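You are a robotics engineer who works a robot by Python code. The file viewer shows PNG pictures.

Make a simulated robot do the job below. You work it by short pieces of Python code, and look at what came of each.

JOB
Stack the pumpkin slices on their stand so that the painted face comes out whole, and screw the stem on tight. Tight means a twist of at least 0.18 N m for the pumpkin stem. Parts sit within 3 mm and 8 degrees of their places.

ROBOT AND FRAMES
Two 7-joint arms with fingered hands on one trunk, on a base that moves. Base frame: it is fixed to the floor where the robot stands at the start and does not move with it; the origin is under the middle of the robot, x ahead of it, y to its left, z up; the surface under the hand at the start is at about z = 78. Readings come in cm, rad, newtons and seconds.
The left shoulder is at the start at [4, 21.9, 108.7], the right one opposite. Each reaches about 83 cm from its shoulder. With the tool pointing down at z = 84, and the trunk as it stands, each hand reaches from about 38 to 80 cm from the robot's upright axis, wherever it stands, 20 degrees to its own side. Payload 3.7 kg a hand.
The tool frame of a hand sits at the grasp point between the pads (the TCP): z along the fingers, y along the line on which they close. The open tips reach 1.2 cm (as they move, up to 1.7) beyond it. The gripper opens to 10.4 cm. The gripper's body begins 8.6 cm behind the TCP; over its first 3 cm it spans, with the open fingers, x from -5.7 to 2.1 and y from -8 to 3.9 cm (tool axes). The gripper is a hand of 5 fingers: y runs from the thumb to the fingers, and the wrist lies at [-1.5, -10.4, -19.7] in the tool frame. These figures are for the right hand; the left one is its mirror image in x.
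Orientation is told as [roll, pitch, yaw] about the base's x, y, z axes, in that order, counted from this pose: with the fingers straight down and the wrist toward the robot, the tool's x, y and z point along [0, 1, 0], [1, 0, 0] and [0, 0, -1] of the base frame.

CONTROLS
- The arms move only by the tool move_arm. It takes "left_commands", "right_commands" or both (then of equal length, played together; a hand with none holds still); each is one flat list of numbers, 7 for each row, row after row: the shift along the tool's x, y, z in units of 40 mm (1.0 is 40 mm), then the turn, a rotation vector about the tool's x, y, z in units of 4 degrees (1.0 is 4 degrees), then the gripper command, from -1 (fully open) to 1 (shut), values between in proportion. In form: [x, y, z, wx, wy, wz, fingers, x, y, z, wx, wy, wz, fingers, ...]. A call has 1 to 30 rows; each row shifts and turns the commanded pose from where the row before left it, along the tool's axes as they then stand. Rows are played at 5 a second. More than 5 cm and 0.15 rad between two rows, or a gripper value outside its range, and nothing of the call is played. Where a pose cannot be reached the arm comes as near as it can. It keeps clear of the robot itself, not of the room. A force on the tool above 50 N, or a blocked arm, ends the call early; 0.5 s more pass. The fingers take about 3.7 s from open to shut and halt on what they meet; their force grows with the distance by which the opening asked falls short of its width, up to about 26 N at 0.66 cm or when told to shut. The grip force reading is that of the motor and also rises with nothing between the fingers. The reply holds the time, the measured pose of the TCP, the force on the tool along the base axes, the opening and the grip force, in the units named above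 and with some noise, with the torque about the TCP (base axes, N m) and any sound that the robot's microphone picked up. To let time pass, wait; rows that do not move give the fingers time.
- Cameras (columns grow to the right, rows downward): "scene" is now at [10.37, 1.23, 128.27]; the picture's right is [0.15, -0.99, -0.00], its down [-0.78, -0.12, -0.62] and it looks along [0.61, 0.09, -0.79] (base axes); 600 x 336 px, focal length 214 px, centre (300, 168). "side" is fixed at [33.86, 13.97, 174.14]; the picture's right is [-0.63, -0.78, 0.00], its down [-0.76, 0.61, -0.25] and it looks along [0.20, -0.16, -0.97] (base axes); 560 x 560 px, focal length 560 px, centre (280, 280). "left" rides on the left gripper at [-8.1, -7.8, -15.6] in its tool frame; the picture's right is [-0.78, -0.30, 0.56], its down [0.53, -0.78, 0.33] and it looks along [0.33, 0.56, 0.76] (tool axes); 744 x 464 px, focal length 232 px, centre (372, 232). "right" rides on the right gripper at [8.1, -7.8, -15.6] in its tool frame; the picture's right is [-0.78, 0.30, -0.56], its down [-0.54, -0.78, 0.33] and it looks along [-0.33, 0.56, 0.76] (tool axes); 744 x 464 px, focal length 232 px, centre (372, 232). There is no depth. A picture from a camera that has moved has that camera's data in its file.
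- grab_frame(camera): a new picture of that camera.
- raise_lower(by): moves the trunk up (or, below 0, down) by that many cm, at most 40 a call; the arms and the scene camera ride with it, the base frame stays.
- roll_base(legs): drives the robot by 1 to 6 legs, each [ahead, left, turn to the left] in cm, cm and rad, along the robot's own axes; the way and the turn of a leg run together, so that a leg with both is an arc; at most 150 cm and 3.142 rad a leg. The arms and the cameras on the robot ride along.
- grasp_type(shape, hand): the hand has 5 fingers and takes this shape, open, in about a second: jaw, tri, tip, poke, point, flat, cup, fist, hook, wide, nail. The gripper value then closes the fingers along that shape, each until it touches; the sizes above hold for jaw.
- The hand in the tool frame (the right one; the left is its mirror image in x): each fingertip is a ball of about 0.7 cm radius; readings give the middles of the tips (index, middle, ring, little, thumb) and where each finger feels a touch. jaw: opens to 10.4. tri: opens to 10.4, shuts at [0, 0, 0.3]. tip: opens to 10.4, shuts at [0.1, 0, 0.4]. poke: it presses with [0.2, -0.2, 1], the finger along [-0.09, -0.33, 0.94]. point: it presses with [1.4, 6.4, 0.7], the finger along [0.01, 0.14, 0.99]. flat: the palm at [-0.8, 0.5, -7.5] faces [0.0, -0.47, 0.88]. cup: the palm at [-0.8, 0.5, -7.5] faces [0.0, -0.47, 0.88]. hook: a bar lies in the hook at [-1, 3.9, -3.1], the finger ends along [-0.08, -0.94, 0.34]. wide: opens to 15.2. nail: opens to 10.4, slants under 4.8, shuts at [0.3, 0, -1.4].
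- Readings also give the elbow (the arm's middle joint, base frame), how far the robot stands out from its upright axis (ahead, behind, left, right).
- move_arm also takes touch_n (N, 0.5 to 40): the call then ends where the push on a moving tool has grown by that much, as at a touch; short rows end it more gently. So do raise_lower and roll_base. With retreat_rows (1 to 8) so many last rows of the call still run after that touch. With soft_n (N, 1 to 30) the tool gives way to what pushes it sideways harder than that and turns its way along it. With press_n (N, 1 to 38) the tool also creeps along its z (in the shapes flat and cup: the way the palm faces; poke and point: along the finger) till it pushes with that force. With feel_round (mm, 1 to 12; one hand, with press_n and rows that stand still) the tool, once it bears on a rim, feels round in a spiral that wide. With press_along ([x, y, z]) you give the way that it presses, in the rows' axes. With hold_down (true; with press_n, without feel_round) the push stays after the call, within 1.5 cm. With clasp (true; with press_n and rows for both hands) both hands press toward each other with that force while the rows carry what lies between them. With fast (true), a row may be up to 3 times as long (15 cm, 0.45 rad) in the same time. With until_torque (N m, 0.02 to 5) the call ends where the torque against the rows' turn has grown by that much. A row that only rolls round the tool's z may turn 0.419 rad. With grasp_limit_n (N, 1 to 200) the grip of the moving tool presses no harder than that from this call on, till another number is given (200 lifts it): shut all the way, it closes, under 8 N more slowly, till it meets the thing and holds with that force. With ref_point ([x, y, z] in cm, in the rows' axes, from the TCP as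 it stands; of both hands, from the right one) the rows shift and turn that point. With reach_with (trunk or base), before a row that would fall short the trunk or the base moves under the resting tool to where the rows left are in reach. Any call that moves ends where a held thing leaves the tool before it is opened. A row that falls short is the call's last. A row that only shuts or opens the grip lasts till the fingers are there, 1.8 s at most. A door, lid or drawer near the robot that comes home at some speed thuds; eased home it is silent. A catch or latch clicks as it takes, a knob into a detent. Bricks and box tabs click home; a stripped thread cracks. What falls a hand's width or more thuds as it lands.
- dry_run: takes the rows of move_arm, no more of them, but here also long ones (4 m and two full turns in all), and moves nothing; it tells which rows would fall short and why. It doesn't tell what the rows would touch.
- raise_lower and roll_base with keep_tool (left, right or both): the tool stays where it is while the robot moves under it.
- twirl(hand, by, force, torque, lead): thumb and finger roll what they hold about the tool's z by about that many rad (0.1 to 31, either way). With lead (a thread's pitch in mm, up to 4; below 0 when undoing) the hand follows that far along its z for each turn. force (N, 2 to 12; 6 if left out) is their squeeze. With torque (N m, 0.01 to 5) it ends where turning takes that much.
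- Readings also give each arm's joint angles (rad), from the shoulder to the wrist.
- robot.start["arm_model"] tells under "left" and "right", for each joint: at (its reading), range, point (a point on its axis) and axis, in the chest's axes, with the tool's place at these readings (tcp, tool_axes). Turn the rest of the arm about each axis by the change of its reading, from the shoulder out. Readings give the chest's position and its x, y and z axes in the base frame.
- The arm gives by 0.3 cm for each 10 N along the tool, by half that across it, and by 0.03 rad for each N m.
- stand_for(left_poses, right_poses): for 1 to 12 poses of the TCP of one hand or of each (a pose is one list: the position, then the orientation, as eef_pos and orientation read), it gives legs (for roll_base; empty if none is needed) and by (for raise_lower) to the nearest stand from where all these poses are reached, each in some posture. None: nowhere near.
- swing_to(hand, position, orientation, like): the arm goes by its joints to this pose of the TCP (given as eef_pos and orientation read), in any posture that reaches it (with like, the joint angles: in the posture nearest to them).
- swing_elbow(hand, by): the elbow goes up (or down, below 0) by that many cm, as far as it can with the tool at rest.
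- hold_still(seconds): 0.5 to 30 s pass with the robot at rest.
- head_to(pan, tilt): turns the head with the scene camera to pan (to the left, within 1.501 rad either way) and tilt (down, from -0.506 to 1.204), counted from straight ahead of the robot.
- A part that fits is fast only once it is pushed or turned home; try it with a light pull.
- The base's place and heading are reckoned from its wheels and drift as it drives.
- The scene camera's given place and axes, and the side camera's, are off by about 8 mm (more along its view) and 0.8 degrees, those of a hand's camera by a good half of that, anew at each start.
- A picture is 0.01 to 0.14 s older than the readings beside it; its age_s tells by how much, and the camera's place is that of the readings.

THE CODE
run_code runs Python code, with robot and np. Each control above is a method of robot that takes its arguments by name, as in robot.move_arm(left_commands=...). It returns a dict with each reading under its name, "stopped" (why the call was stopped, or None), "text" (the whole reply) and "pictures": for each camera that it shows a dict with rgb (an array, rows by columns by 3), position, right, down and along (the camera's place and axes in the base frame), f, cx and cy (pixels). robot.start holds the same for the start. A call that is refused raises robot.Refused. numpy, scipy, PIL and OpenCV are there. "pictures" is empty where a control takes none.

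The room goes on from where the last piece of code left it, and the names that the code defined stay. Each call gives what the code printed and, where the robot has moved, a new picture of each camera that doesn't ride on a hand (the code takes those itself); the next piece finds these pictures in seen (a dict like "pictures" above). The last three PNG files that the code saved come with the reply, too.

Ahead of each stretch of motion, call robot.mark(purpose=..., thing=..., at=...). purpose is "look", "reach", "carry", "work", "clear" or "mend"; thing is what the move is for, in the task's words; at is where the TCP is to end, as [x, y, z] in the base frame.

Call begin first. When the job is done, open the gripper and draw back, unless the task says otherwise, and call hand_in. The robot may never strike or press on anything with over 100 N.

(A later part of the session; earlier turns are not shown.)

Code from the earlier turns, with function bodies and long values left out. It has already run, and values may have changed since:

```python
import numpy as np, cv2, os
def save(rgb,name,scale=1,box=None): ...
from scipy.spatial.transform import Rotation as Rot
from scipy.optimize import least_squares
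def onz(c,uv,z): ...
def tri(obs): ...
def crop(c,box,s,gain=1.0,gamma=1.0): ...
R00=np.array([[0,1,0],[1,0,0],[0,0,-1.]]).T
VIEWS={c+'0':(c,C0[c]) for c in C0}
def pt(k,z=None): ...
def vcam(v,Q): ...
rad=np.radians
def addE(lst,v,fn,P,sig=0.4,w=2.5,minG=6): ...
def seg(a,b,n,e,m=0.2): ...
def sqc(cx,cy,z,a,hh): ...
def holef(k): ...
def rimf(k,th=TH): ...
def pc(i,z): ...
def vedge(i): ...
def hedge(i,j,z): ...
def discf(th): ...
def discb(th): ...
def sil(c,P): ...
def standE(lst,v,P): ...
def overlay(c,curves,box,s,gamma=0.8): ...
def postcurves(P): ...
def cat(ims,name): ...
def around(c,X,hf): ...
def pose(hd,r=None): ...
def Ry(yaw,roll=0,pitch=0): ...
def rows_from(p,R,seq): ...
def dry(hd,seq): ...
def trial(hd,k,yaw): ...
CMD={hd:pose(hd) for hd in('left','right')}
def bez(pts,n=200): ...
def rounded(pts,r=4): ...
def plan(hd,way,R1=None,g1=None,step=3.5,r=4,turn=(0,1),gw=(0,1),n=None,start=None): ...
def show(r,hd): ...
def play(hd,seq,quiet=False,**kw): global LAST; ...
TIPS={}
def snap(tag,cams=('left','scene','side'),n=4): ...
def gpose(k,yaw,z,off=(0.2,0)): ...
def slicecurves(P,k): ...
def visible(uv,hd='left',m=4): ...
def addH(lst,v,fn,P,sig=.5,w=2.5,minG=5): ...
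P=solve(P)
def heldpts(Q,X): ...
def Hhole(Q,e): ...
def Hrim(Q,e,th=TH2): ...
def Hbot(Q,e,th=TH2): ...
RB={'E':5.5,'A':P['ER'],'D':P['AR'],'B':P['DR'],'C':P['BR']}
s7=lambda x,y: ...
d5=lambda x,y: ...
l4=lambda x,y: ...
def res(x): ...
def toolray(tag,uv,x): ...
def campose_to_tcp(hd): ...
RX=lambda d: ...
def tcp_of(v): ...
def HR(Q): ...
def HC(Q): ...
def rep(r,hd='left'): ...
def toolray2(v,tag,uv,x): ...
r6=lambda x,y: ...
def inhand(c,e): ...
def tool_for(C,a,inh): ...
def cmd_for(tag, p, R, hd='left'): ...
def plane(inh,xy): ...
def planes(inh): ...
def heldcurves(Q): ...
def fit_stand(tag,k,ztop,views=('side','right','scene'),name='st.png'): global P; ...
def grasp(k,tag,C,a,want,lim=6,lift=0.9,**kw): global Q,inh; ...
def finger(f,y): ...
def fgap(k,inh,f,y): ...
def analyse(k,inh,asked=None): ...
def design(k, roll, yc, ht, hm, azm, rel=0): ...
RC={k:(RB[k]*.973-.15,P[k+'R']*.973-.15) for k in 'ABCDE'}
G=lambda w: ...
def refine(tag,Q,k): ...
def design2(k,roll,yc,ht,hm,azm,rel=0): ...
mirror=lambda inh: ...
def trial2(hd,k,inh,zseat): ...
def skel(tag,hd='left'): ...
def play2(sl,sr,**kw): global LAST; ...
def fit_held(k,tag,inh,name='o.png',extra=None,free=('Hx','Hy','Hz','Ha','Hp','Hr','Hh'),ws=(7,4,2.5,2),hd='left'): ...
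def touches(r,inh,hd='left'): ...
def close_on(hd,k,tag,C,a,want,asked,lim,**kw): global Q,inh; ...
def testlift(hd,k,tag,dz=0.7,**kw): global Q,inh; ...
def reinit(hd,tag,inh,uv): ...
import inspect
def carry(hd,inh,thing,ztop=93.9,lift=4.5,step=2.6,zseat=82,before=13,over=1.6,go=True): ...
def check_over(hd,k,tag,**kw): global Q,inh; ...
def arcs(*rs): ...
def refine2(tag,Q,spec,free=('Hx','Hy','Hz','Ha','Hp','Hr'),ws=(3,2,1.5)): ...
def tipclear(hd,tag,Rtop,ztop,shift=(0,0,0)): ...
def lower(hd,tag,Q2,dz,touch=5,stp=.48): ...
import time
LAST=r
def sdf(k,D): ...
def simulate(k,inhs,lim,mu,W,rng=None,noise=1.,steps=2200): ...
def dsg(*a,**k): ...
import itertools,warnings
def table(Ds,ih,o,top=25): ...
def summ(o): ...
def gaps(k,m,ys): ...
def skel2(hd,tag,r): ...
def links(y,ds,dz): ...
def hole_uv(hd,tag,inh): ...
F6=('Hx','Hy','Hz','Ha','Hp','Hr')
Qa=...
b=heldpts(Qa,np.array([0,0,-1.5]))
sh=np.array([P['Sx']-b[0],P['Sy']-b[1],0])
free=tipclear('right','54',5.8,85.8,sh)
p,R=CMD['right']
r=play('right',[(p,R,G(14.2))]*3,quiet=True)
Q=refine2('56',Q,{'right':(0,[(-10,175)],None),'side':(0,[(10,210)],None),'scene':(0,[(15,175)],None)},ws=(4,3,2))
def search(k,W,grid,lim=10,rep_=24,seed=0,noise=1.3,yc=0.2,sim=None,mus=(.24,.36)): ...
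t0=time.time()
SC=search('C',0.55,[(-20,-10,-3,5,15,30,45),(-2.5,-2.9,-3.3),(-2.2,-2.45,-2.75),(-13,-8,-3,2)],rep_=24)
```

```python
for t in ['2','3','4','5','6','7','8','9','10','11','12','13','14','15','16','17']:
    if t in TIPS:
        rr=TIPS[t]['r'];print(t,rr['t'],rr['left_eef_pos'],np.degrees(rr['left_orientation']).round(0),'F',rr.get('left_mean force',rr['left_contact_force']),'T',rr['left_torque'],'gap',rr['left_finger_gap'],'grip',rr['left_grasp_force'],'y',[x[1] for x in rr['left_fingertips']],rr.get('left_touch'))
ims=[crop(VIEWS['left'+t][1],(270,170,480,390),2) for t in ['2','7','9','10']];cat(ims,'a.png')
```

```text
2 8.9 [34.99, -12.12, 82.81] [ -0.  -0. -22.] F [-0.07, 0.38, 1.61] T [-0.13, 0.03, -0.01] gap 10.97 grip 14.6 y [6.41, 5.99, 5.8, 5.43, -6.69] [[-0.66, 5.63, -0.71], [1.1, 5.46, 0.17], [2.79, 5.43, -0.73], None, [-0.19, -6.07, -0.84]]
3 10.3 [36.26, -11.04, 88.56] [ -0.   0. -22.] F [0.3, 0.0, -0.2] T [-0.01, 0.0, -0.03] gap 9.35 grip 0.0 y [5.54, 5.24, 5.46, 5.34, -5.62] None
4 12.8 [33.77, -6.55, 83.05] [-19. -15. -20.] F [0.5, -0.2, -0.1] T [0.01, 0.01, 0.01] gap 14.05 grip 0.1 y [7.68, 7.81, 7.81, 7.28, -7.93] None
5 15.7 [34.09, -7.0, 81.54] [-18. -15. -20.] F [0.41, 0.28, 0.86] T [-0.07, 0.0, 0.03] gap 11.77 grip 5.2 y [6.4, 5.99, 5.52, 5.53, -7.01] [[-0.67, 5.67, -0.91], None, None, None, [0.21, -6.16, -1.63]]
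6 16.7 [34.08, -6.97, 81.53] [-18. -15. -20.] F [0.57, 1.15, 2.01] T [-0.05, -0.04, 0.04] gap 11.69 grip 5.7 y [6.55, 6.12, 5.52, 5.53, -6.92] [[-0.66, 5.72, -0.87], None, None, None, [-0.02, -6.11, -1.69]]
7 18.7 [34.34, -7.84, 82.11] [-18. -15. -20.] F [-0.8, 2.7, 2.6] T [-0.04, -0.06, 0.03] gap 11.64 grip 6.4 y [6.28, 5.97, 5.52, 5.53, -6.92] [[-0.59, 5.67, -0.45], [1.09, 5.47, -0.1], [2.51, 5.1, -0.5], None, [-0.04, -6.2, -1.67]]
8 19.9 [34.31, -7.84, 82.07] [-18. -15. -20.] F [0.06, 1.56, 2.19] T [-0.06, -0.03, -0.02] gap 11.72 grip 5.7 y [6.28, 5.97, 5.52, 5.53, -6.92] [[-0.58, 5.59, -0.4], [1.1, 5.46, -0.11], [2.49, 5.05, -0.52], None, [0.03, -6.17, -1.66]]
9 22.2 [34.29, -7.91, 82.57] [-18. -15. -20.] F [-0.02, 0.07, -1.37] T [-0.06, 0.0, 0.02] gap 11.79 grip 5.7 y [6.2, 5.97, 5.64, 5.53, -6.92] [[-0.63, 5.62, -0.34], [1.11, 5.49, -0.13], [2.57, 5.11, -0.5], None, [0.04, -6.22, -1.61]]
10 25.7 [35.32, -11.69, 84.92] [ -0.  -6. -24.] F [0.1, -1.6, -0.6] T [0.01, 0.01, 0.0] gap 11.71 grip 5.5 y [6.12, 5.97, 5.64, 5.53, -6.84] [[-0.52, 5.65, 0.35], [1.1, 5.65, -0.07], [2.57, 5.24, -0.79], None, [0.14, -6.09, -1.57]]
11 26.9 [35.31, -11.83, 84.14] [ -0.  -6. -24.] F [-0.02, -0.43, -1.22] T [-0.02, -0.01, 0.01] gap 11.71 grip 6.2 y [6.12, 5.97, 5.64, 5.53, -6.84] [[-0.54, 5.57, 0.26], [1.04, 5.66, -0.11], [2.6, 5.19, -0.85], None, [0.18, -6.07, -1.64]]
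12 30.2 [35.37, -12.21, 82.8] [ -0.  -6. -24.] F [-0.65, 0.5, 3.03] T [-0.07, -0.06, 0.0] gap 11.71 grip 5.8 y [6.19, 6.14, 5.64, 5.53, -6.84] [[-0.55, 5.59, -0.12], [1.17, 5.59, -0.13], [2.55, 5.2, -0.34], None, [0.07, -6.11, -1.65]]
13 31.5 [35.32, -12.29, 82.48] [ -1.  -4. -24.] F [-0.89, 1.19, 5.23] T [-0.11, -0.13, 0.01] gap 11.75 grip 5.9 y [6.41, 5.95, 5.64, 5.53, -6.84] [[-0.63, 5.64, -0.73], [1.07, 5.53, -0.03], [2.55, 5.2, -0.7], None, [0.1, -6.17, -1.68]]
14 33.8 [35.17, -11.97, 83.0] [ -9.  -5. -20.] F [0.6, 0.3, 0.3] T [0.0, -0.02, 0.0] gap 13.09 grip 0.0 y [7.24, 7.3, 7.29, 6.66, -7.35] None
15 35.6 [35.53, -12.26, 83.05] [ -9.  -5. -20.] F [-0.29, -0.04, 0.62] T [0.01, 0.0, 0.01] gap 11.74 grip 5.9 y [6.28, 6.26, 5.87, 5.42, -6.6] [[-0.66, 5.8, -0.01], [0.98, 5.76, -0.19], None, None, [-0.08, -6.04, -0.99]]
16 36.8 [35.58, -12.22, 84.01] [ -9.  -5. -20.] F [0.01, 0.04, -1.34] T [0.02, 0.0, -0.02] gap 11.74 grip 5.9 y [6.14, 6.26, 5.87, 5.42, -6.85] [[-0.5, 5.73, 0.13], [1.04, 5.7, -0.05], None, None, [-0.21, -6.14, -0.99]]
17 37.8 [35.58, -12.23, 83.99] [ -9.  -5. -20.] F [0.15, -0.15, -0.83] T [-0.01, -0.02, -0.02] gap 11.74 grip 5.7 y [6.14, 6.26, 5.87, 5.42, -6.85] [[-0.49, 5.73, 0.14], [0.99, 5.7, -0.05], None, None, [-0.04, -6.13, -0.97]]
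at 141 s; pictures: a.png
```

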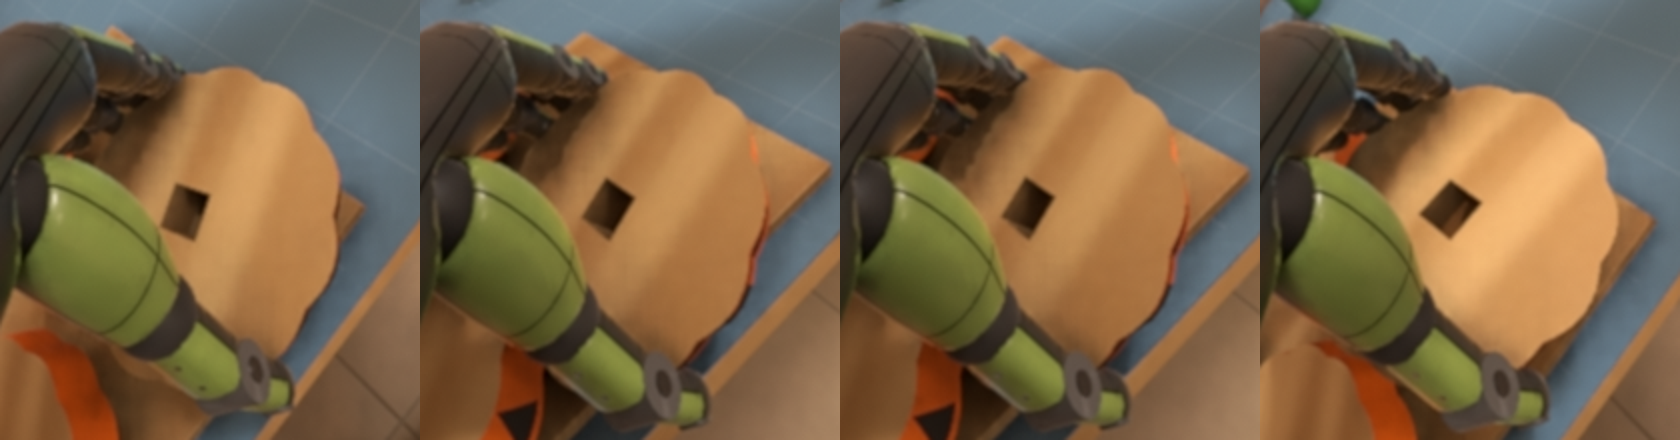

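```python
RC['E']=(5.3,5.97)
for nm,ih,lim in [('2',inhand([.72,-.16,-.78],[0,.6,0]),14.6),('9',inhand([.1,-.28,-1.0],[0,6,2]),5.7)]:
    print(nm,gaps('E',ih,[abs(x[1]) for x in TIPS[nm]['r']['left_fingertips']]))
    for mu in(.2,.24,.28,.32):
        print(mu,end=' ');summ(simulate2('E',[ih]*30,lim,mu,1.2,steps=1800,noise=.6))
SC1=search('C',0.55,[(-10,0,10,25,35,45,55),(-2.5,-2.9),(-2.2,-2.45,-2.75),(-15,-10,-5)],rep_=24,lim=4.5,sim=simulate,yc=0,mus=(.22,.3));table(*SC1,top=14)
SC=search('C',0.55,[(-25,-15,-8,0),(-2.5,-2.9),(-2.45,-2.75,-3.1,-3.4),(-18,-13,-8,-3)],rep_=24,lim=12,mus=(.19,.27));table(*SC,top=16)
```

```text
2 [-0.01 -0.    0.02  0.34 -0.12  0.49  0.7   1.68 -0.06  1.  ]
0.2 held 0.4 roll [0.02 1.03 2.67 3.22] X [ 0.76 -0.02 -0.68] th [-0.56 -0.91 -0.55  1.11 -0.61] fn [ 4.6   0.    5.37  0.    4.89  0.    0.    0.   14.13  0.  ] y [6.44 6.15 6.04 5.55 6.45]
0.24 held 0.8666666666666667 roll [ 0.86  0.99  1.63 13.44] X [ 0.74 -0.02 -0.68] th [-0.57 -0.95 -0.56  1.13 -0.62] fn [ 4.54  0.    5.31  0.    4.87  0.    0.    0.   14.13  0.  ] y [6.44 6.12 6.04 5.56 6.46]
0.28 held 0.9666666666666667 roll [0.64 0.75 1.1  3.61] X [ 0.72 -0.03 -0.68] th [-0.58 -0.94 -0.56  1.15 -0.6 ] fn [ 4.46  0.    5.23  0.    4.84  0.    0.    0.   13.86  0.  ] y [6.44 6.11 6.04 5.56 6.46]
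0.32 held 0.9666666666666667 roll [0.46 0.55 0.96 8.9 ] X [ 0.74 -0.03 -0.67] th [-0.58 -0.94 -0.55  1.17 -0.6 ] fn [ 4.4   0.    5.16  0.    4.89  0.    0.    0.   13.86  0.  ] y [6.44 6.13 6.03 5.57 6.46]
9 [-0.06  0.08  0.13  0.66  0.07  0.76  1.17  1.93 -0.12  0.38]
0.2 held 0.0 roll [0.01 0.02 0.08 4.72] X [nan nan nan] th [nan nan nan nan nan] fn [nan nan nan nan nan nan nan nan nan nan] y [nan nan nan nan nan]
0.24 held 0.13333333333333333 roll [ 0.01  4.46 23.62 30.77] X [ 0.05  0.16 -0.74] th [ 0.28 -0.35 -0.55  0.7  -1.34] fn [0.33 0.   3.04 0.   2.   0.   0.   0.   5.07 0.  ] y [6.44 6.41 6.03 5.56 6.45]
0.28 held 0.4 roll [ 0.02  4.87 25.42 34.72] X [ 0.11  0.19 -0.73] th [ 0.32 -0.31 -0.47  0.81 -1.33] fn [0.48 0.   2.91 0.   1.95 0.   0.   0.   5.18 0.  ] y [6.36 6.42 6.03 5.64 6.48]
0.32 held 0.6 roll [ 2.65 12.44 29.41 39.64] X [ 0.12  0.17 -0.71] th [ 0.37 -0.4  -0.37  0.6  -1.31] fn [0.32 0.   2.59 0.   1.88 0.   0.   0.   4.52 0.  ] y [6.35 6.38 6.02 5.59 6.49]
(25, -2.9, -2.2, -15) good 0.88 held 0.92 de [-0.8 -2.6] sd [ 1.1 10.3] dz -0.02 tiph [-1.8 -2.4 -2.6 -1.8 -2.9] fn [0 0 3 0 1 0 0 0 4 0]
(0, -2.9, -2.45, -10) good 0.83 held 0.92 de [0.5 5.1] sd [ 1. 13.] dz -0.05 tiph [-2.5 -2.5 -2.2 -0.8 -2.9] fn [1 0 2 0 1 0 0 0 4 0]
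(-10, -2.9, -2.2, -10) good 0.79 held 0.83 de [0.3 3.4] sd [0.8 8.5] dz -0.01 tiph [-2.5 -2.3 -1.7  0.1 -2.9] fn [2 0 3 0 0 0 0 0 4 0]
(-10, -2.9, -2.45, -15) good 0.79 held 0.88 de [-0.1 -1.3] sd [1.  3.4] dz -0.06 tiph [-2.9 -2.5 -1.8  0.1 -2.9] fn [1 1 2 0 1 0 0 0 4 0]
(0, -2.9, -2.45, -15) good 0.75 held 0.83 de [0.4 2.9] sd [1.2 6.4] dz 0.02 tiph [-2.5 -2.5 -2.2 -0.7 -2.9] fn [2 0 2 0 1 0 0 0 4 0]
(-10, -2.9, -2.45, -10) good 0.75 held 0.79 de [0.4 1.8] sd [0.6 5.2] dz -0.01 tiph [-2.8 -2.5 -1.8  0.  -2.9] fn [2 1 2 0 0 0 0 0 4 0]
(0, -2.9, -2.2, -10) good 0.75 held 0.83 de [0.1 4.3] sd [0.5 9.9] dz 0.02 tiph [-2.2 -2.3 -2.  -0.5 -2.9] fn [1 0 3 0 0 0 0 0 4 0]
(10, -2.9, -2.2, -15) good 0.75 held 0.83 de [-0.3  0.7] sd [0.9 7.8] dz 0.00 tiph [-2.1 -2.3 -2.2 -0.9 -2.9] fn [1 0 3 0 1 0 0 0 4 0]
(-10, -2.9, -2.75, -10) good 0.71 held 0.83 de [-0.2  0.2] sd [1.3 1.8] dz -0.07 tiph [-3.  -2.7 -2.  -0.2 -2.8] fn [1 2 1 0 1 0 0 0 4 0]
(10, -2.9, -2.45, -15) good 0.71 held 0.83 de [-0.3  2.4] sd [1.3 9.6] dz 0.02 tiph [-2.3 -2.6 -2.6 -1.3 -2.9] fn [1 0 3 0 1 0 0 0 4 0]
(-10, -2.5, -2.75, -15) good 0.71 held 0.75 de [-0.1  0.2] sd [0.6 0.9] dz -0.02 tiph [-3.1 -2.8 -2.1 -0.2 -2.5] fn [0 2 1 0 2 0 0 0 4 0]
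(0, -2.5, -2.2, -10) good 0.71 held 0.79 de [-0.1  3.4] sd [ 0.3 10.8] dz -0.01 tiph [-2.4 -2.4 -2.  -0.6 -2.5] fn [1 0 3 0 1 0 0 0 4 0]
(-10, -2.9, -2.75, -15) good 0.75 held 0.75 de [-0.1 -0.2] sd [0.5 1.7] dz -0.03 tiph [-3.1 -2.8 -2.1 -0.2 -3. ] fn [0 2 1 0 2 0 0 0 4 0]
(35, -2.9, -2.2, -15) good 0.67 held 0.88 de [-0.2 -1. ] sd [ 1.1 10.2] dz -0.03 tiph [-1.5 -2.2 -2.8 -2.4 -3. ] fn [0 0 4 0 1 0 0 0 4 0]
(0, -2.5, -2.45, -13) good 0.92 held 0.96 de [-0.4 -0.2] sd [2.2 3.7] dz -0.00 tiph [-2.6 -2.6 -2.1 -0.6 -2.4] fn [ 4  0  4  0  4  0  0  0 12  0]
(0, -2.9, -2.75, -13) good 0.92 held 0.96 de [0.4 2.4] sd [0.3 3.6] dz 0.02 tiph [-2.7 -2.8 -2.4 -1.  -2.9] fn [ 3  1  4  0  4  0  0  0 12  0]
(-15, -2.9, -2.75, -3) good 0.92 held 0.96 de [-0.1 -2.3] sd [ 1.6 12.2] dz -0.07 tiph [-3.3 -2.8 -1.9 -0.  -2.9] fn [ 0  4  4  0  4  0  0  0 12  0]
(-8, -2.9, -3.4, -3) good 0.88 held 0.96 de [0.7 3. ] sd [0.9 4.3] dz -0.01 tiph [-3.5 -3.4 -2.8 -1.1 -3. ] fn [ 0  5  1  1  5  0  0  0 12  0]
(-8, -2.9, -3.1, -8) good 0.88 held 0.88 de [0.1 2. ] sd [0.7 2.5] dz 0.03 tiph [-3.4 -3.3 -2.6 -0.9 -2.9] fn [ 0  4  3  0  5  0  0  0 12  0]
(-8, -2.5, -2.45, -3) good 0.88 held 0.92 de [0.5 3. ] sd [ 0.5 14.1] dz -0.05 tiph [-2.7 -2.5 -1.9 -0.2 -2.5] fn [ 3  1  5  0  3  0  0  0 12  0]
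(-15, -2.9, -3.1, -3) good 0.88 held 0.88 de [0.2 0.7] sd [0.2 0.2] dz -0.01 tiph [-3.6 -3.2 -2.3 -0.4 -2.9] fn [ 0  5  2  0  5  0  0  0 12  0]
(-8, -2.9, -2.75, -3) good 0.83 held 0.92 de [0.3 2. ] sd [0.5 4.2] dz 0.01 tiph [-2.9 -2.8 -2.2 -0.5 -2.9] fn [ 1  3  4  0  4  0  0  0 12  0]
(0, -2.9, -2.45, -3) good 0.83 held 0.92 de [0.5 3.8] sd [0.4 9.1] dz -0.02 tiph [-2.5 -2.6 -2.3 -0.8 -3. ] fn [ 4  0  4  0  4  0  0  0 12  0]
(0, -2.9, -2.45, -13) good 0.79 held 0.88 de [0.3 2.3] sd [0.4 3.7] dz 0.01 tiph [-2.5 -2.5 -2.2 -0.7 -2.9] fn [ 4  0  4  0  4  0  0  0 12  0]
(-8, -2.9, -2.75, -8) good 0.79 held 0.88 de [ 0.4 -0.3] sd [0.8 5.8] dz -0.04 tiph [-2.9 -2.7 -2.  -0.3 -2.9] fn [ 2  3  4  0  4  0  0  0 12  0]
(0, -2.9, -2.45, -8) good 0.79 held 0.92 de [0.2 4.9] sd [ 1.2 12.1] dz -0.05 tiph [-2.4 -2.6 -2.3 -0.9 -2.8] fn [ 4  0  4  0  4  0  0  0 12  0]
(-15, -2.9, -3.1, -8) good 0.83 held 0.83 de [-0.   2.1] sd [0.5 3.2] dz 0.04 tiph [-3.5 -3.2 -2.3 -0.4 -2.9] fn [ 0  4  3  0  4  0  0  0 12  0]
(-8, -2.9, -2.45, -3) good 0.79 held 0.88 de [0.6 5.9] sd [ 0.7 18.9] dz -0.10 tiph [-2.6 -2.6 -2.1 -0.5 -2.9] fn [ 3  1  5  0  4  0  0  0 12  0]
(0, -2.9, -2.75, -18) good 0.75 held 0.83 de [0.2 2. ] sd [0.3 4. ] dz 0.02 tiph [-2.8 -2.8 -2.4 -1.  -2.9] fn [ 3  1  4  0  4  0  0  0 12  0]
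(-8, -2.9, -3.1, -3) good 0.75 held 0.79 de [0.4 3.9] sd [1.  5.7] dz 0.02 tiph [-3.2 -3.2 -2.6 -0.9 -2.9] fn [ 0  4  3  0  4  0  0  0 12  0]
at 141 s; pictures: none, as the robot has not moved
```

```python
P['Sx'],P['Sy'],P['Sa']=65.47,14.12,rad(4.4)
for rel in (-15,0,15,30,45):
    wC=dsg('C',-1,0.1,-2.72,-2.55,-10,rel=rel);print(rel,wC[0],trial2('left','C',wC,89.8))
print(np.degrees(Rot.from_matrix(R00@wC[1]).as_euler('zyx')))
ST=np.array([75.44,-12.6,80.8]);p0,R0=CMD['right']
for yaw in (-30,-15,0,15,30,45,60):
    R=Ry(yaw)
    seq=[(p0+[0,0,6],R0,0),(ST+[0,0,10],R,0),(ST,R,0),(ST+[0,0,14],R,0),([P['Sx'],P['Sy'],97],R,0),([P['Sx'],P['Sy'],92.5],R,0)]
    print(yaw,robot.dry_run(right_commands=rows_from(p0,R0,seq))['text'].split('\n')[0][:300])
```

```text
-15 [ 1.07  0.1  -2.28] left hand would fall short: row 2, 3, 4 (row 2: joint 4 at its end (1 is at the shoulder); short by 5.3 cm and 0.227 rad; another posture of the arm r
0 [ 1.07  0.1  -2.28] left hand would fall short: row 2, 3, 4 (row 2: joint 4 at its end (1 is at the shoulder); short by 3.9 cm and 0.14 rad; another posture of the arm re
15 [ 1.07  0.1  -2.28] left hand would fall short: row 2, 3, 4 (row 2: joint 4 at its end (1 is at the shoulder); short by 2.1 cm and 0.07 rad; another posture of the arm re
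30 [ 1.07  0.1  -2.28] every row is in reach
45 [ 1.07  0.1  -2.28] every row is in reach
[45.    1.23 -1.  ]
-30 right hand would fall short: row 2, 3, 4, 5, 6 (row 2: the arm is stretched; short by 3.0 cm and 0.105 rad; no clear posture reaches the last pose from here; it does with the base 7.1 cm ahead and 7.1 to the left; it does with the tool turned by [0.454, -0.262, 0.0] rad about the base axes; with rea
-15 right hand would fall short: row 2, 3, 4, 5, 6 (row 2: the arm is stretched; short by 0.9 cm and 0.017 rad; no clear posture reaches the last pose from here; it does with the base 10.0 cm ahead and 0.0 to the left; it does with the tool turned by [0.506, -0.14, 0.0] rad about the base axes; with rea
0 right hand would fall short: row 3, 4, 5, 6 (row 3: the arm is stretched; short by 4.8 cm and 0.0 rad; no clear posture reaches the last pose from here; it does with the base 10.0 cm ahead and 0.0 to the left; it does with the tool turned by [0.192, -0.192, 0.0] rad about the base axes; with reach_w
15 right hand would fall short: row 2, 3, 4, 5 (row 2: joint 7 at its end (1 is at the shoulder); short by 3.2 cm and 0.07 rad; another posture of the arm reaches the last pose; with reach_with the robot looks for a place from which the rows are in reach)
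30 right hand would fall short: row 2, 3, 4, 5 (row 2: joint 7 at its end (1 is at the shoulder); short by 10.5 cm and 0.262 rad; another posture of the arm reaches the last pose; with reach_with the robot looks for a place from which the rows are in reach)
45 right hand would fall short: row 2, 3, 4, 5, 6 (row 2: joint 7 at its end (1 is at the shoulder); short by 15.4 cm and 0.454 rad; no clear posture reaches the last pose from here; it does with the base 10.0 cm ahead and 0.0 to the left; it does with the tool turned by [0.367, -0.367, 0.0] rad about 
60 right hand would fall short: row 2, 3, 4, 5, 6 (row 2: joint 7 at its end (1 is at the shoulder); short by 18.5 cm and 0.663 rad; no clear posture reaches the last pose from here; it does with the base 10.0 cm ahead and 0.0 to the left; it does with the tool turned by [0.454, -0.262, 0.0] rad about
at 141 s; pictures: scene, side
```

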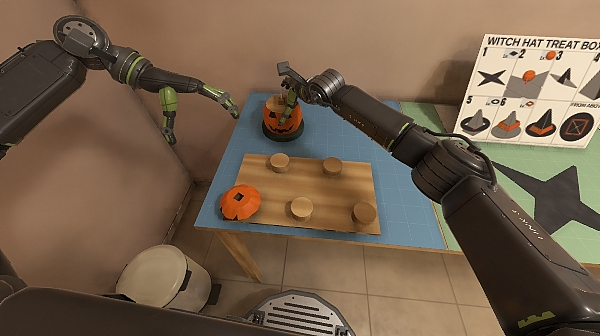

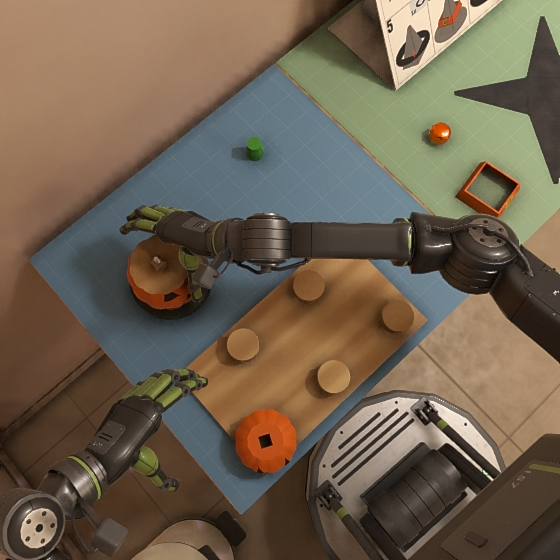

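```python
print(robot.start['arm_model']['right']);print(robot.start['arm_model']['left']);print(LAST['right_joint angles'],LAST['left_joint angles'])
S2=[P['Sx'],P['Sy']]
for yaw in(-15,0,15,30,45):
    o=[0,0,rad(yaw)]
    print(yaw,'stem',robot.stand_for(right_poses=[[75.44,-12.6,80.6]+o,[75.44,-12.6,86]+o])['text'],'| stand',robot.stand_for(right_poses=[S2+[92.5]+o,S2+[96]+o])['text'])
for yaw in(-60,-45,-30,-15,0):
    o=[0,0,rad(yaw)]
    print('L',yaw,'stem',robot.stand_for(left_poses=[[75.44,-12.6,80.6]+o,[75.44,-12.6,86]+o])['text'],'| stand',robot.stand_for(left_poses=[S2+[92.5]+o,S2+[96]+o])['text'])
```

```text
{'at': [1.51111, 0.74927, -0.83846, 1.80973, -2.02353, 1.86209, -2.33717], 'range': [[-1.15192, 2.96706], [-0.40143, 2.56563], [-2.56563, 2.56563], [0.03491, 2.51327], [-2.86234, 2.86234], [-2.00713, 2.00713], [-3.00197, 3.00197]], 'point': [[3.77, -15.08, 0.06], [3.77, -21.93, 0.06], [10.73, -28.41, -0.34], [28.05, -42.45, 0.0], [33.06, -37.05, 6.13], [40.14, -23.3, 18.68], [43.46, -23.3, 14.29]], 'axis': [[0.0, -1.0, -0.0001], [-0.0576, 0.0001, -0.9983], [0.731, -0.6811, -0.0422], [-0.4118, -0.4897, 0.7685], [0.3556, 0.6901, 0.6303], [-0.5744, 0.6934, -0.4351], [0.6041, 0.0003, -0.7969]], 'slides': [False, False, False, False, False, False, False], 'tcp': [50.64, -21.8, -1.02], 'tool_axes': [[-0.0003, 1.0, 0.0002], [1.0, 0.0003, 0.0029], [0.0029, 0.0002, -1.0]]}
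{'at': [1.33029, 0.78976, -0.69377, 1.80031, 1.02608, -1.82771, 0.66933], 'range': [[-1.15192, 2.96706], [-0.40143, 2.56563], [-2.56563, 2.56563], [0.03491, 2.51327], [-2.86234, 2.86234], [-2.00713, 2.00713], [-3.00197, 3.00197]], 'point': [[3.77, 15.05, 0.07], [3.77, 21.9, 0.07], [10.28, 28.66, -1.51], [26.72, 43.52, -3.92], [32.56, 39.08, 2.24], [41.54, 27.13, 15.4], [44.86, 27.13, 11.01]], 'axis': [[0.0, -1.0, -0.0001], [0.2361, -0.0001, 0.9717], [-0.6841, -0.7102, 0.1661], [0.3796, -0.5411, -0.7504], [-0.4509, 0.6, -0.6608], [-0.4943, -0.7843, -0.3749], [-0.6042, -0.0001, 0.7968]], 'slides': [False, False, False, False, False, False, False], 'tcp': [52.04, 25.64, -4.3], 'tool_axes': [[-0.0002, 1.0, 0.0], [1.0, 0.0002, 0.003], [0.003, 0.0, -1.0]]}
[1.269, 0.038, -1.262, 0.998, -2.257, 0.695, -2.091] [1.096, 1.196, -0.852, 1.689, 2.22, -1.377, -0.29]
-15 stem legs: [[7.5, 0.0, 0.0], [0.0, 0.0, 0.262]]
by: 0.0 | stand legs: [[0.0, 7.5, 0.0], [0.0, 0.0, 0.524]]
by: 0.0
0 stem legs: [[15.0, -7.5, 0.0]]
by: 0.0 | stand legs: [[7.5, 0.0, 0.0], [0.0, 0.0, 0.524]]
by: 0.0
15 stem legs: [[15.0, -7.5, 0.0]]
by: 0.0 | stand legs: [[7.5, 0.0, 0.0], [0.0, 0.0, 0.262]]
by: 0.0
30 stem legs: [[22.5, -7.5, 0.0]]
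by: 0.0 | stand legs: [[7.5, 0.0, 0.0], [0.0, 0.0, 0.262]]
by: 0.0
45 stem legs: [[22.5, -7.5, 0.0]]
by: 0.0 | stand legs: [[22.5, -7.5, 0.0]]
by: 0.0
L -60 stem legs: [[30.0, -7.5, 0.0]]
by: 0.0 | stand legs: [[15.0, -7.5, 0.0]]
by: 0.0
L -45 stem legs: [[15.0, -7.5, 0.0], [0.0, 0.0, -0.262]]
by: 0.0 | stand legs: [[7.5, 0.0, 0.0]]
by: 0.0
L -30 stem legs: [[15.0, -7.5, 0.0], [0.0, 0.0, -0.262]]
by: 0.0 | stand legs: [[7.5, 0.0, 0.0]]
by: 0.0
L -15 stem legs: [[15.0, -22.5, 0.0]]
by: 0.0 | stand legs: [[7.5, 0.0, 0.0]]
by: 0.0
L 0 stem legs: [[15.0, -22.5, 0.0]]
by: 0.0 | stand legs: [[7.5, 0.0, 0.0]]
by: 0.0
at 141 s; pictures: scene, side
```

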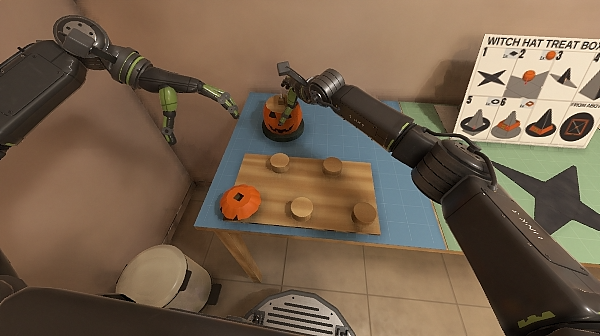

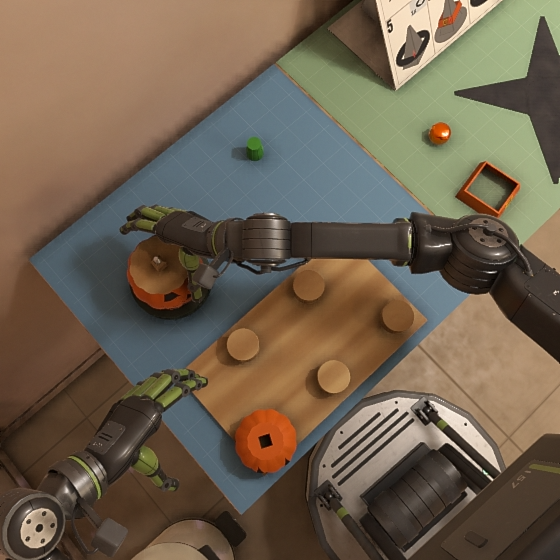

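```python
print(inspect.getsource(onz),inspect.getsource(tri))
cs=vcam('scene56',P);cd=vcam('side56',P)
print('leg foot',onz(cs,(256,281),0),onz(cs,(262,279),0),'leg top',onz(cs,(216,231),74),onz(cs,(236,232),74))
for z in(20,25,30,35):
    print(z,'side',[onz(cd,u,z)[:2].round(1).tolist() for u in[(309,455),(325,420),(355,398),(395,391),(440,400),(468,420),(312,500),(330,540)]],'scene',[onz(cs,u,z)[:2].round(1).tolist() for u in[(290,334),(308,308),(335,294),(360,292),(385,303),(408,330)]])
save(VIEWS['side56'][1]['rgb'],'sd.png',3,(200,300,560,560));crop(cs,(130,190,600,336),3,gamma=.6).save('sc.png')
AM=robot.start['arm_model']
def fk(hd,q,all=False):
    m=AM[hd];T=np.eye(4);pts=[]
    for a,p_,q0,qi in zip(m['axis'],m['point'],m['at'],q):
        pts.append((T@np.r_[p_,1])[:3]);R=Rot.from_rotvec(np.array(a)*(qi-q0)).as_matrix();M=np.eye(4);M[:3,:3]=R;M[:3,3]=p_-R@p_;T=T@M
    o=((T@np.r_[m['tcp'],1])[:3],T[:3,:3]@np.array(m['tool_axes']).T)
    return o+(np.array(pts),) if all else o
print(fk('right',LAST['right_joint angles'])[0]+LAST['chest position'],LAST['right_eef_pos'])
def ik(hd,p,R,q0,chest):
    f=lambda q:np.r_[fk(hd,q)[0]+chest-p,30*Rot.from_matrix(R.T@fk(hd,q)[1]).as_rotvec(),.05*(q-q0)]
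    o=least_squares(f,q0);return o.x,np.abs(o.fun[:6]).max()
for dx in(8,12):
  for yaw in(-15,0,15,30):
    q=np.array(LAST['right_joint angles']);ch=np.array([dx,0,108.7])
    q1,e1=ik('right',ST,Ry(yaw),q,ch);q2,e2=ik('right',np.array(S2+[93]),Ry(yaw),q1,ch);print(dx,yaw,q1,round(e1,2),q2,round(e2,2))
```

```text
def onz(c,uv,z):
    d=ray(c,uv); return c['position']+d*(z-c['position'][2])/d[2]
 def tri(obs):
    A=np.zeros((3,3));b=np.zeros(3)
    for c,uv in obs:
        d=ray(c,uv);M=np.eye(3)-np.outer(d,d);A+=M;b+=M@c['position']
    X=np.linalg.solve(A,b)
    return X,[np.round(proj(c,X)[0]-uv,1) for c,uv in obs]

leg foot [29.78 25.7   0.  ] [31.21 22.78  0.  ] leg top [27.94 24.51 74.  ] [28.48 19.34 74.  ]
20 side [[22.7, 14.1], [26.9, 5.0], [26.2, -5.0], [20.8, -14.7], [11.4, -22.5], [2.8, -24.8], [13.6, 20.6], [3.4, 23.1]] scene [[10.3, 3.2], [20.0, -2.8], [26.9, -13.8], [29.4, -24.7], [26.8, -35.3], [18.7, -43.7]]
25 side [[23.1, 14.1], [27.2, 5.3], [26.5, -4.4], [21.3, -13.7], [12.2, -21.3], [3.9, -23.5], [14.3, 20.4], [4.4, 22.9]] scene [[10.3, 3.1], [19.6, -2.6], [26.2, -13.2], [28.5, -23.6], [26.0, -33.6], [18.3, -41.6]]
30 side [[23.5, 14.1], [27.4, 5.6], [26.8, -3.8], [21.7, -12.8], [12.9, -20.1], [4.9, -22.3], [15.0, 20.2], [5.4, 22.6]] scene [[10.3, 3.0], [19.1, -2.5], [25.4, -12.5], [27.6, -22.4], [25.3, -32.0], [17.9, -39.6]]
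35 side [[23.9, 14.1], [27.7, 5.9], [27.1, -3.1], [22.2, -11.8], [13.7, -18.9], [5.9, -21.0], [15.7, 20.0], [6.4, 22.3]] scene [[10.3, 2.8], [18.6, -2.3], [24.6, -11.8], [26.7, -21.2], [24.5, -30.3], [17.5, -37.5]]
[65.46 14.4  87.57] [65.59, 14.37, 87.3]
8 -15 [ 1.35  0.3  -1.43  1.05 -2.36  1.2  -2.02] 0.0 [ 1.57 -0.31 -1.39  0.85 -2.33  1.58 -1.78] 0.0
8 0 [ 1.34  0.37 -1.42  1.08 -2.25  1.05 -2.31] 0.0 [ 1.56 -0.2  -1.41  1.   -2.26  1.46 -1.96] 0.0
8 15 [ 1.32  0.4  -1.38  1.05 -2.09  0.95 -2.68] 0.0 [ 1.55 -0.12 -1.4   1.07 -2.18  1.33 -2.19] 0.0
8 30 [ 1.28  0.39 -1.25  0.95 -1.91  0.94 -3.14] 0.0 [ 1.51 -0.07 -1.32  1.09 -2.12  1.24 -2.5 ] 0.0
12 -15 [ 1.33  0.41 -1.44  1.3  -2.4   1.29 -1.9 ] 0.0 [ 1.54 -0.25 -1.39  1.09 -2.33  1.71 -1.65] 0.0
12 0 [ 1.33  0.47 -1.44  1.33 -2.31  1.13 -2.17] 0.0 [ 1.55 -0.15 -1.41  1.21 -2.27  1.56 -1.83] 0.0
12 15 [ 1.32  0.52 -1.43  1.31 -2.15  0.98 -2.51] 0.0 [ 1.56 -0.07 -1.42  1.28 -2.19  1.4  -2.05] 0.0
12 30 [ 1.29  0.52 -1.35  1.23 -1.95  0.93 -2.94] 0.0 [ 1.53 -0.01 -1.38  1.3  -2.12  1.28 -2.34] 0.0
at 141 s; pictures: sd.png, sc.png
```

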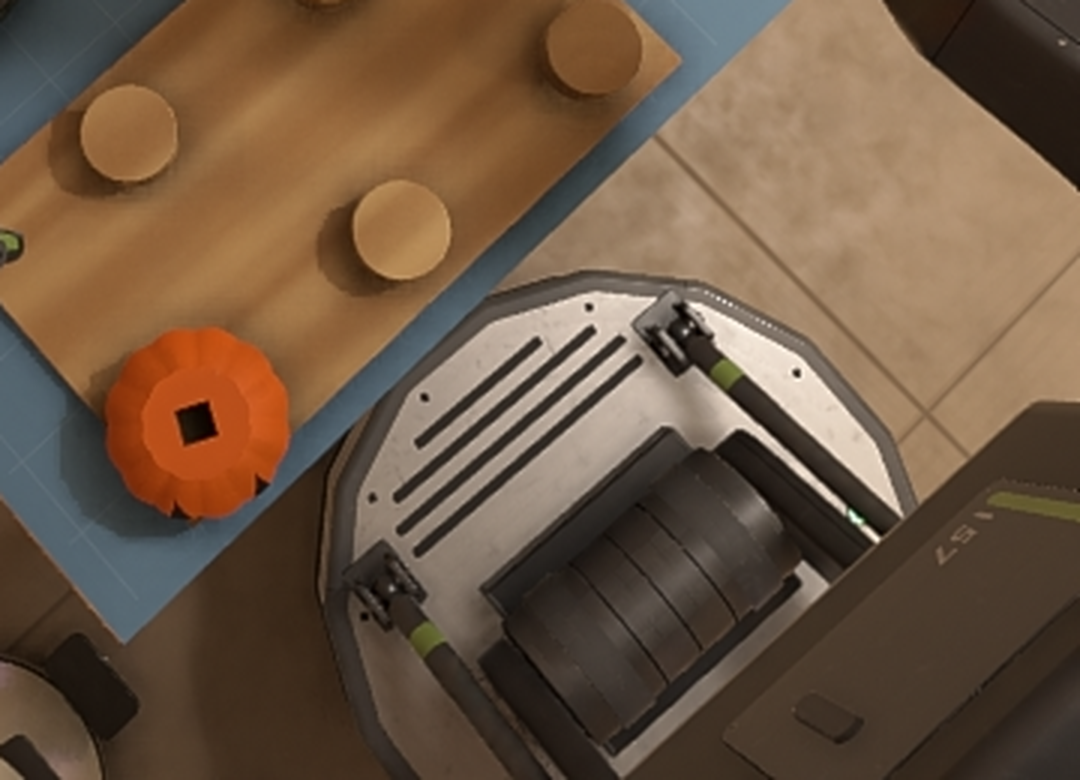

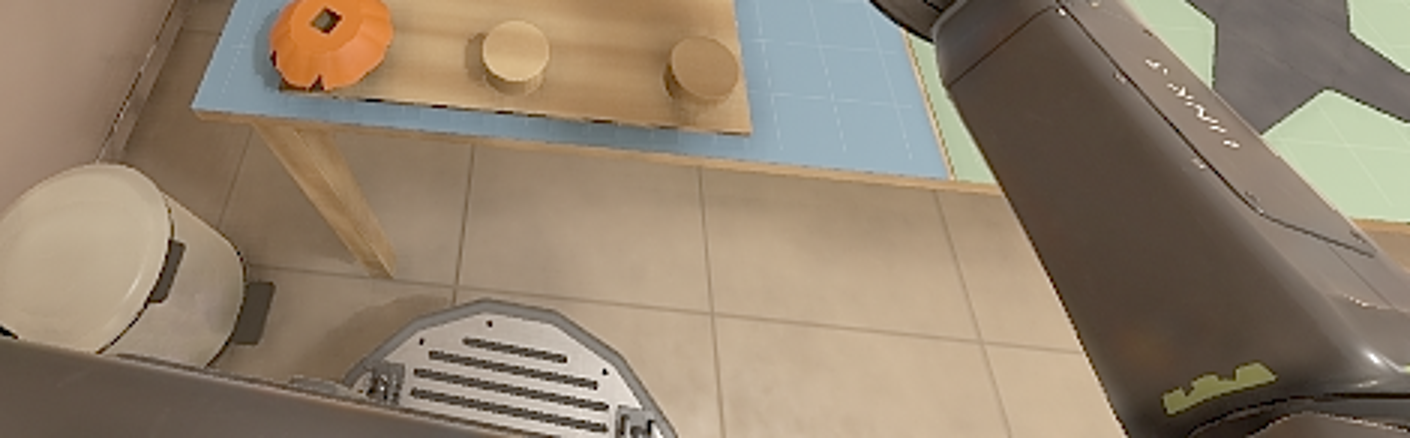

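```python
wantC=dsg('C',-1,0.1,-2.75,-2.58,-10,rel=30)
pC,RCt=tool_for([P['Cx'],P['Cy'],83.55],P['Ca'],wantC);print(pC,wantC[0])
n=14
sl=plan('left',[pC+[0.5,0.5,7],pC+[0,0,0.5]],RCt,turn=(0,.7),n=n,r=4)
p0=CMD['right'][0]
sr=plan('right',[p0+[0,-0.5,7],[67.4,-10.6,91]],Ry(5),turn=(.2,1),n=n,r=4)
t=robot.dry_run(left_commands=rows_from(*CMD['left'],sl),right_commands=rows_from(*CMD['right'],sr))['text'];print(t)
if t.startswith('every'):
    robot.mark(purpose='reach',thing='top pumpkin slice',at=list(map(float,pC)))
    r=play2(sl,sr);rep(r,'left')
    snap('57',('left','right','side','scene'),4)
    p,R=tcp_of('left57');inh=(R.T@(np.array([P['Cx'],P['Cy'],83.55])-p),R.T@Rot.from_euler('z',P['Ca']).as_matrix())
    Q,inh=fit_held('C','57',inh,'o.png',ws=(7,4,2,1.5),hd='left',free=F6);touches(r,inh,'left');print(P['Cx'],P['Cy'])
    save(VIEWS['right57'][1]['rgb'],'r.png',2)
```

```text
[32.63 17.6  81.22] [ 1.07  0.1  -2.31]
every row is in reach
left fingertips at the last pose, as now bent (base frame): [[36.3, 11.9, 82.1], [37.7, 12.8, 81.9], [38.9, 13.8, 82.4], [39.9, 15.1, 84.5], [28.4, 23.0, 81.9]]
right fingertips at the last pose, as now bent (base frame): [[74.9, -9.3, 92.1], [75.1, -11.0, 92.0], [75.3, -12.7, 92.3], [75.0, -14.3, 94.5], [59.3, -11.2, 92.1]]
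t 143.8 None tcp [32.51, 17.46, 81.79] F [0.0, 0.4, -1.4] Ftool [ 0.2 -0.3  1.4] Ttool [-0.    0.02 -0.01] gap 12.23 grip 0.0
  tips [[-0.49, 6.82, -0.29], [1.09, 6.91, -0.09], [2.69, 6.94, -0.5], [4.29, 6.49, -2.62], [-0.04, -6.76, -0.28]]
  touch None
rms 0.46102985354422965 61
Hx=33.626±0.029, Hy=18.280±0.009, Hz=83.464±0.050, Ha=-0.365±0.007, Hp=-0.010±0.006, Hr=0.022±0.007
tcp [32.42 17.61 81.72] top centre in tool (as left) [ 1.4   0.23 -1.71] rel yaw,pitch,roll [31.2  1.4 -0.1] world [-20.9  -0.6   1.3] bottom [33.65 18.32 81.47]
  i: tip r=6.88 h=-1.26 az=-47
  m: tip r=6.72 h=-1.45 az=-34
  r: tip r=6.86 h=-1.04 az=-20
  l: tip r=6.87 h=1.07 az=-6
  t: tip r=7.10 h=-1.60 az=160
33.47070333027026 18.19636754474811
at 144 s; pictures: scene, side, o.png, r.png
```

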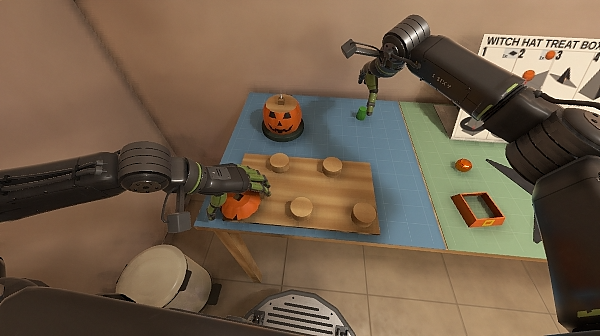

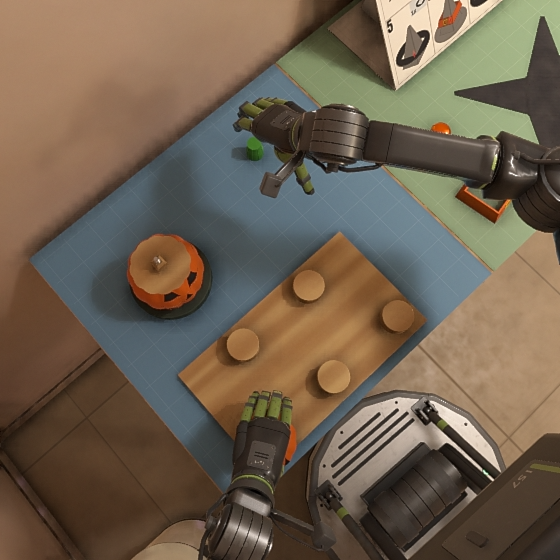

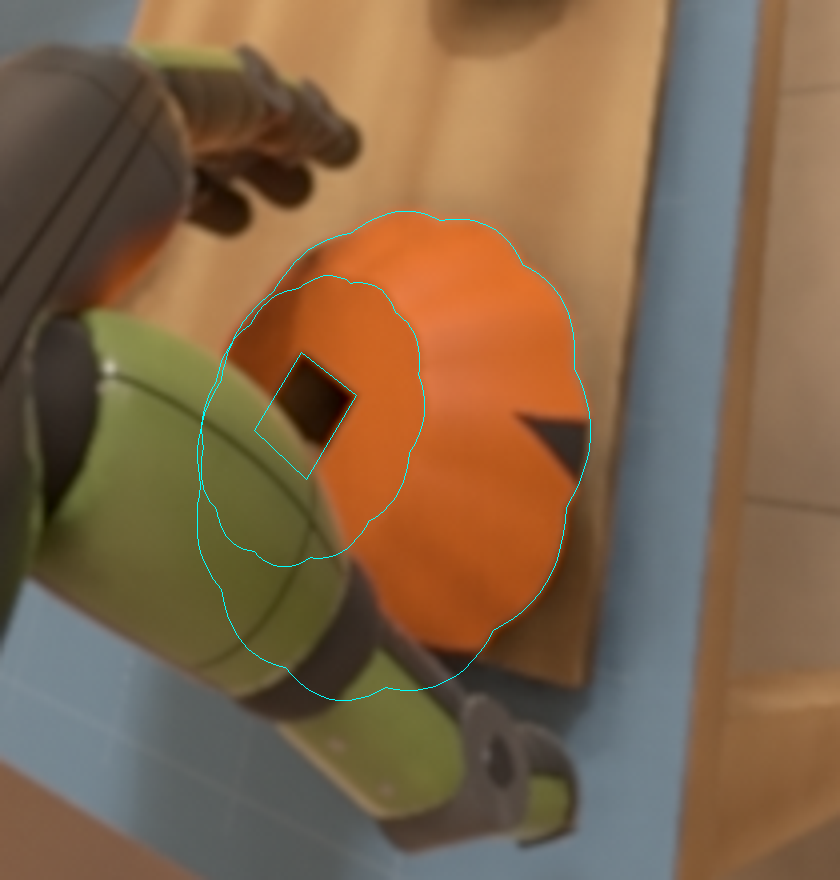

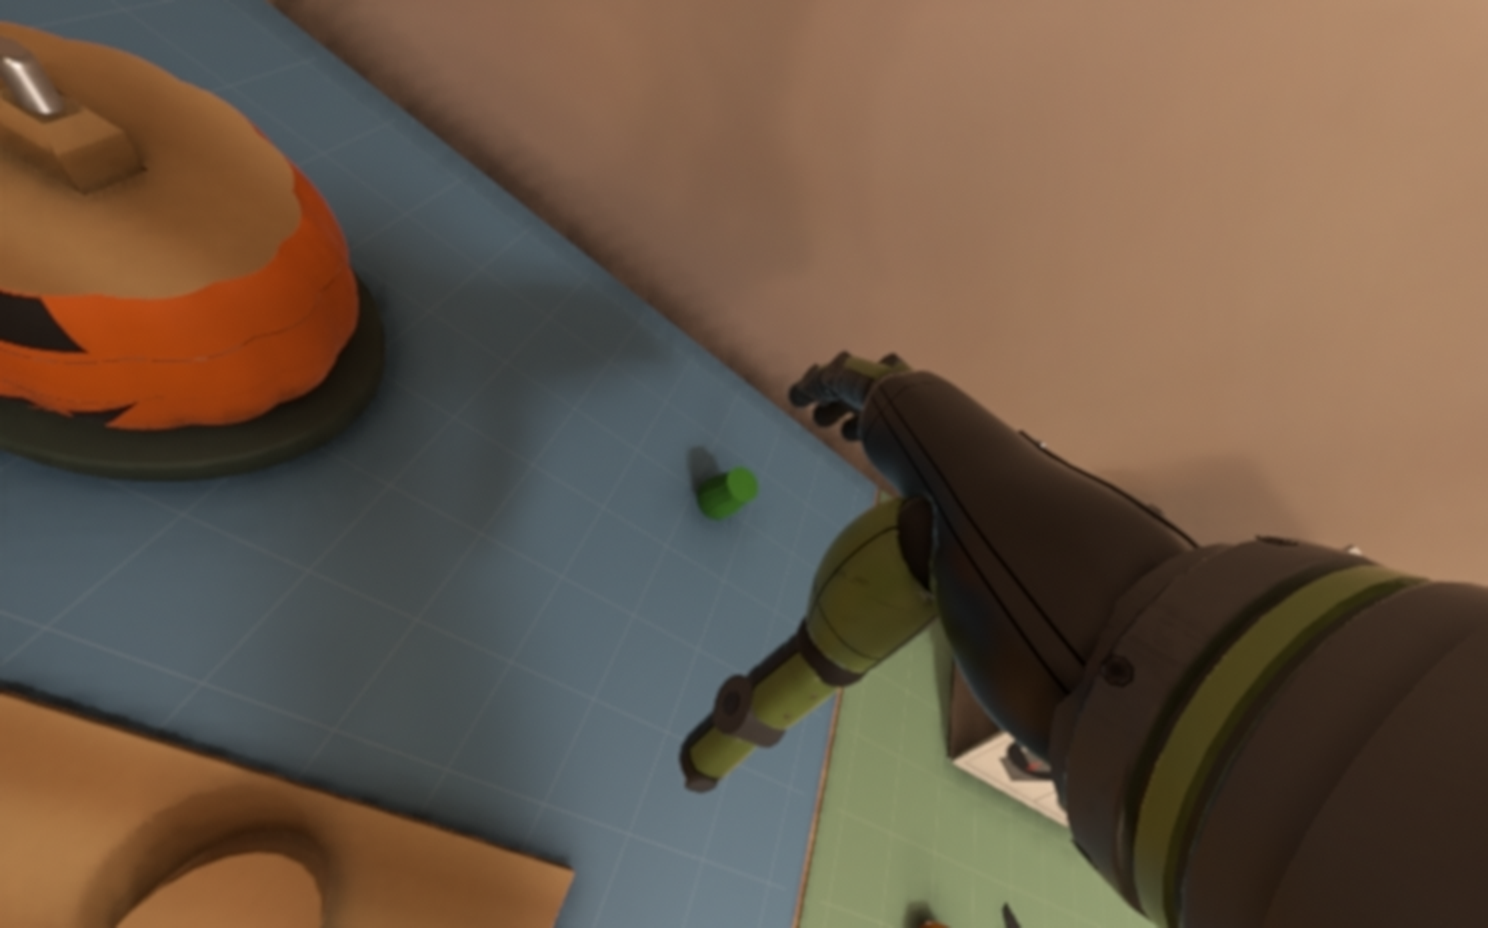

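```python
Q.update(Hz=83.53,Hp=0,Hr=0);p,R=tcp_of('left57');inh=(R.T@(HC(Q)-p),R.T@HR(Q))
Q,inh=fit_held('C','57',inh,None,ws=(3,2,1.5),hd='left',free=('Hx','Hy','Ha'))
CC=HC(Q);aC=Q['Ha']
p,R=cmd_for('57',*tool_for(CC,aC,wantC),hd='left');print(p-CMD['left'][0])
r=play('left',plan('left',[p],R,g1=G(11.4),n=3),quiet=True);rep(r,'left')
snap('58',('left',),3);p,R=tcp_of('left58');inh=(R.T@(CC-p),R.T@Rot.from_euler('z',aC).as_matrix())
print(inh[0],wantC[0],np.degrees(Rot.from_matrix(R00@inh[1]).as_euler('zyx')))
if np.linalg.norm(inh[0]-wantC[0])<.25 and abs(inh[0][2]-wantC[0][2])<.15:
    p,R=CMD['left'];r=play('left',[(p,R,G(7.8))]*4,quiet=True,grasp_limit_n=7.8);rep(r,'left')
    snap('59',('left',),3);Q,inh=fit_held('C','59',inh,'g.png',ws=(8,6,4,2,1.5),hd='left',free=F6);touches(r,inh,'left')
```

```text
rms 0.9625288673618869 60
Hx=33.585±0.009, Hy=18.320±0.011, Ha=-0.366±0.008
tcp [32.42 17.61 81.72] top centre in tool (as left) [ 1.39  0.18 -1.77] rel yaw,pitch,roll [31.1  0.7 -1.3] world [-21.   0.   0.] bottom [33.59 18.32 81.53]
[ 0.33  0.1  -0.53]
t 144.9 None tcp [32.98, 17.63, 81.13] F [-1.5, 0.7, -0.5] Ftool [-0.7 -1.5  0.5] Ttool [ 0.02 -0.01  0.03] gap 11.59 grip 0.1
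  tips [[-0.69, 6.32, 0.04], [1.08, 6.45, 0.13], [2.74, 6.54, -0.27], [4.29, 6.23, -2.29], [-0.03, -6.15, -0.06]]
  touch None
[ 1.08  0.25 -2.23] [ 1.07  0.1  -2.31] [30.11  1.28 -0.92]
t 146.6 None tcp [33.0, 17.64, 81.15] F [-0.05, -0.15, -0.11] Ftool [-0.1  0.1  0.1] Ttool [0.   0.04 0.02] gap 8.83 grip 8.1
  tips [[-0.6, 5.12, 0.43], [1.1, 4.85, 0.4], [2.82, 4.92, -0.04], [4.36, 4.81, -1.44], [0.03, -5.16, 0.31]]
  touch [[-0.4, 4.63, -0.47], [1.09, 4.86, -0.65], [2.59, 4.63, -0.59], None, [0.05, -4.64, -0.39]]
rms 0.6533985293074096 47
Hx=33.716±0.041, Hy=18.555±0.010, Hz=83.821±0.070, Ha=-0.371±0.008, Hp=-0.073±0.008, Hr=0.015±0.009
tcp [32.66 17.83 81.3 ] top centre in tool (as left) [ 1.32  0.16 -2.49] rel yaw,pitch,roll [29.8 -0.7  2.8] world [-21.2  -4.2   0.9] bottom [33.86 18.59 81.83]
  i: tip r=5.35 h=-2.88 az=-53 | touch r=4.81 h=-1.99 az=-52
  m: tip r=4.67 h=-2.93 az=-34 | touch r=4.69 h=-1.88 az=-34
  r: tip r=4.93 h=-2.58 az=-14 | touch r=4.60 h=-2.02 az=-15
  l: tip r=5.51 h=-1.26 az=3
  t: tip r=5.54 h=-2.67 az=165 | touch r=5.01 h=-1.98 az=166
at 147 s; pictures: scene, side, g.png
```

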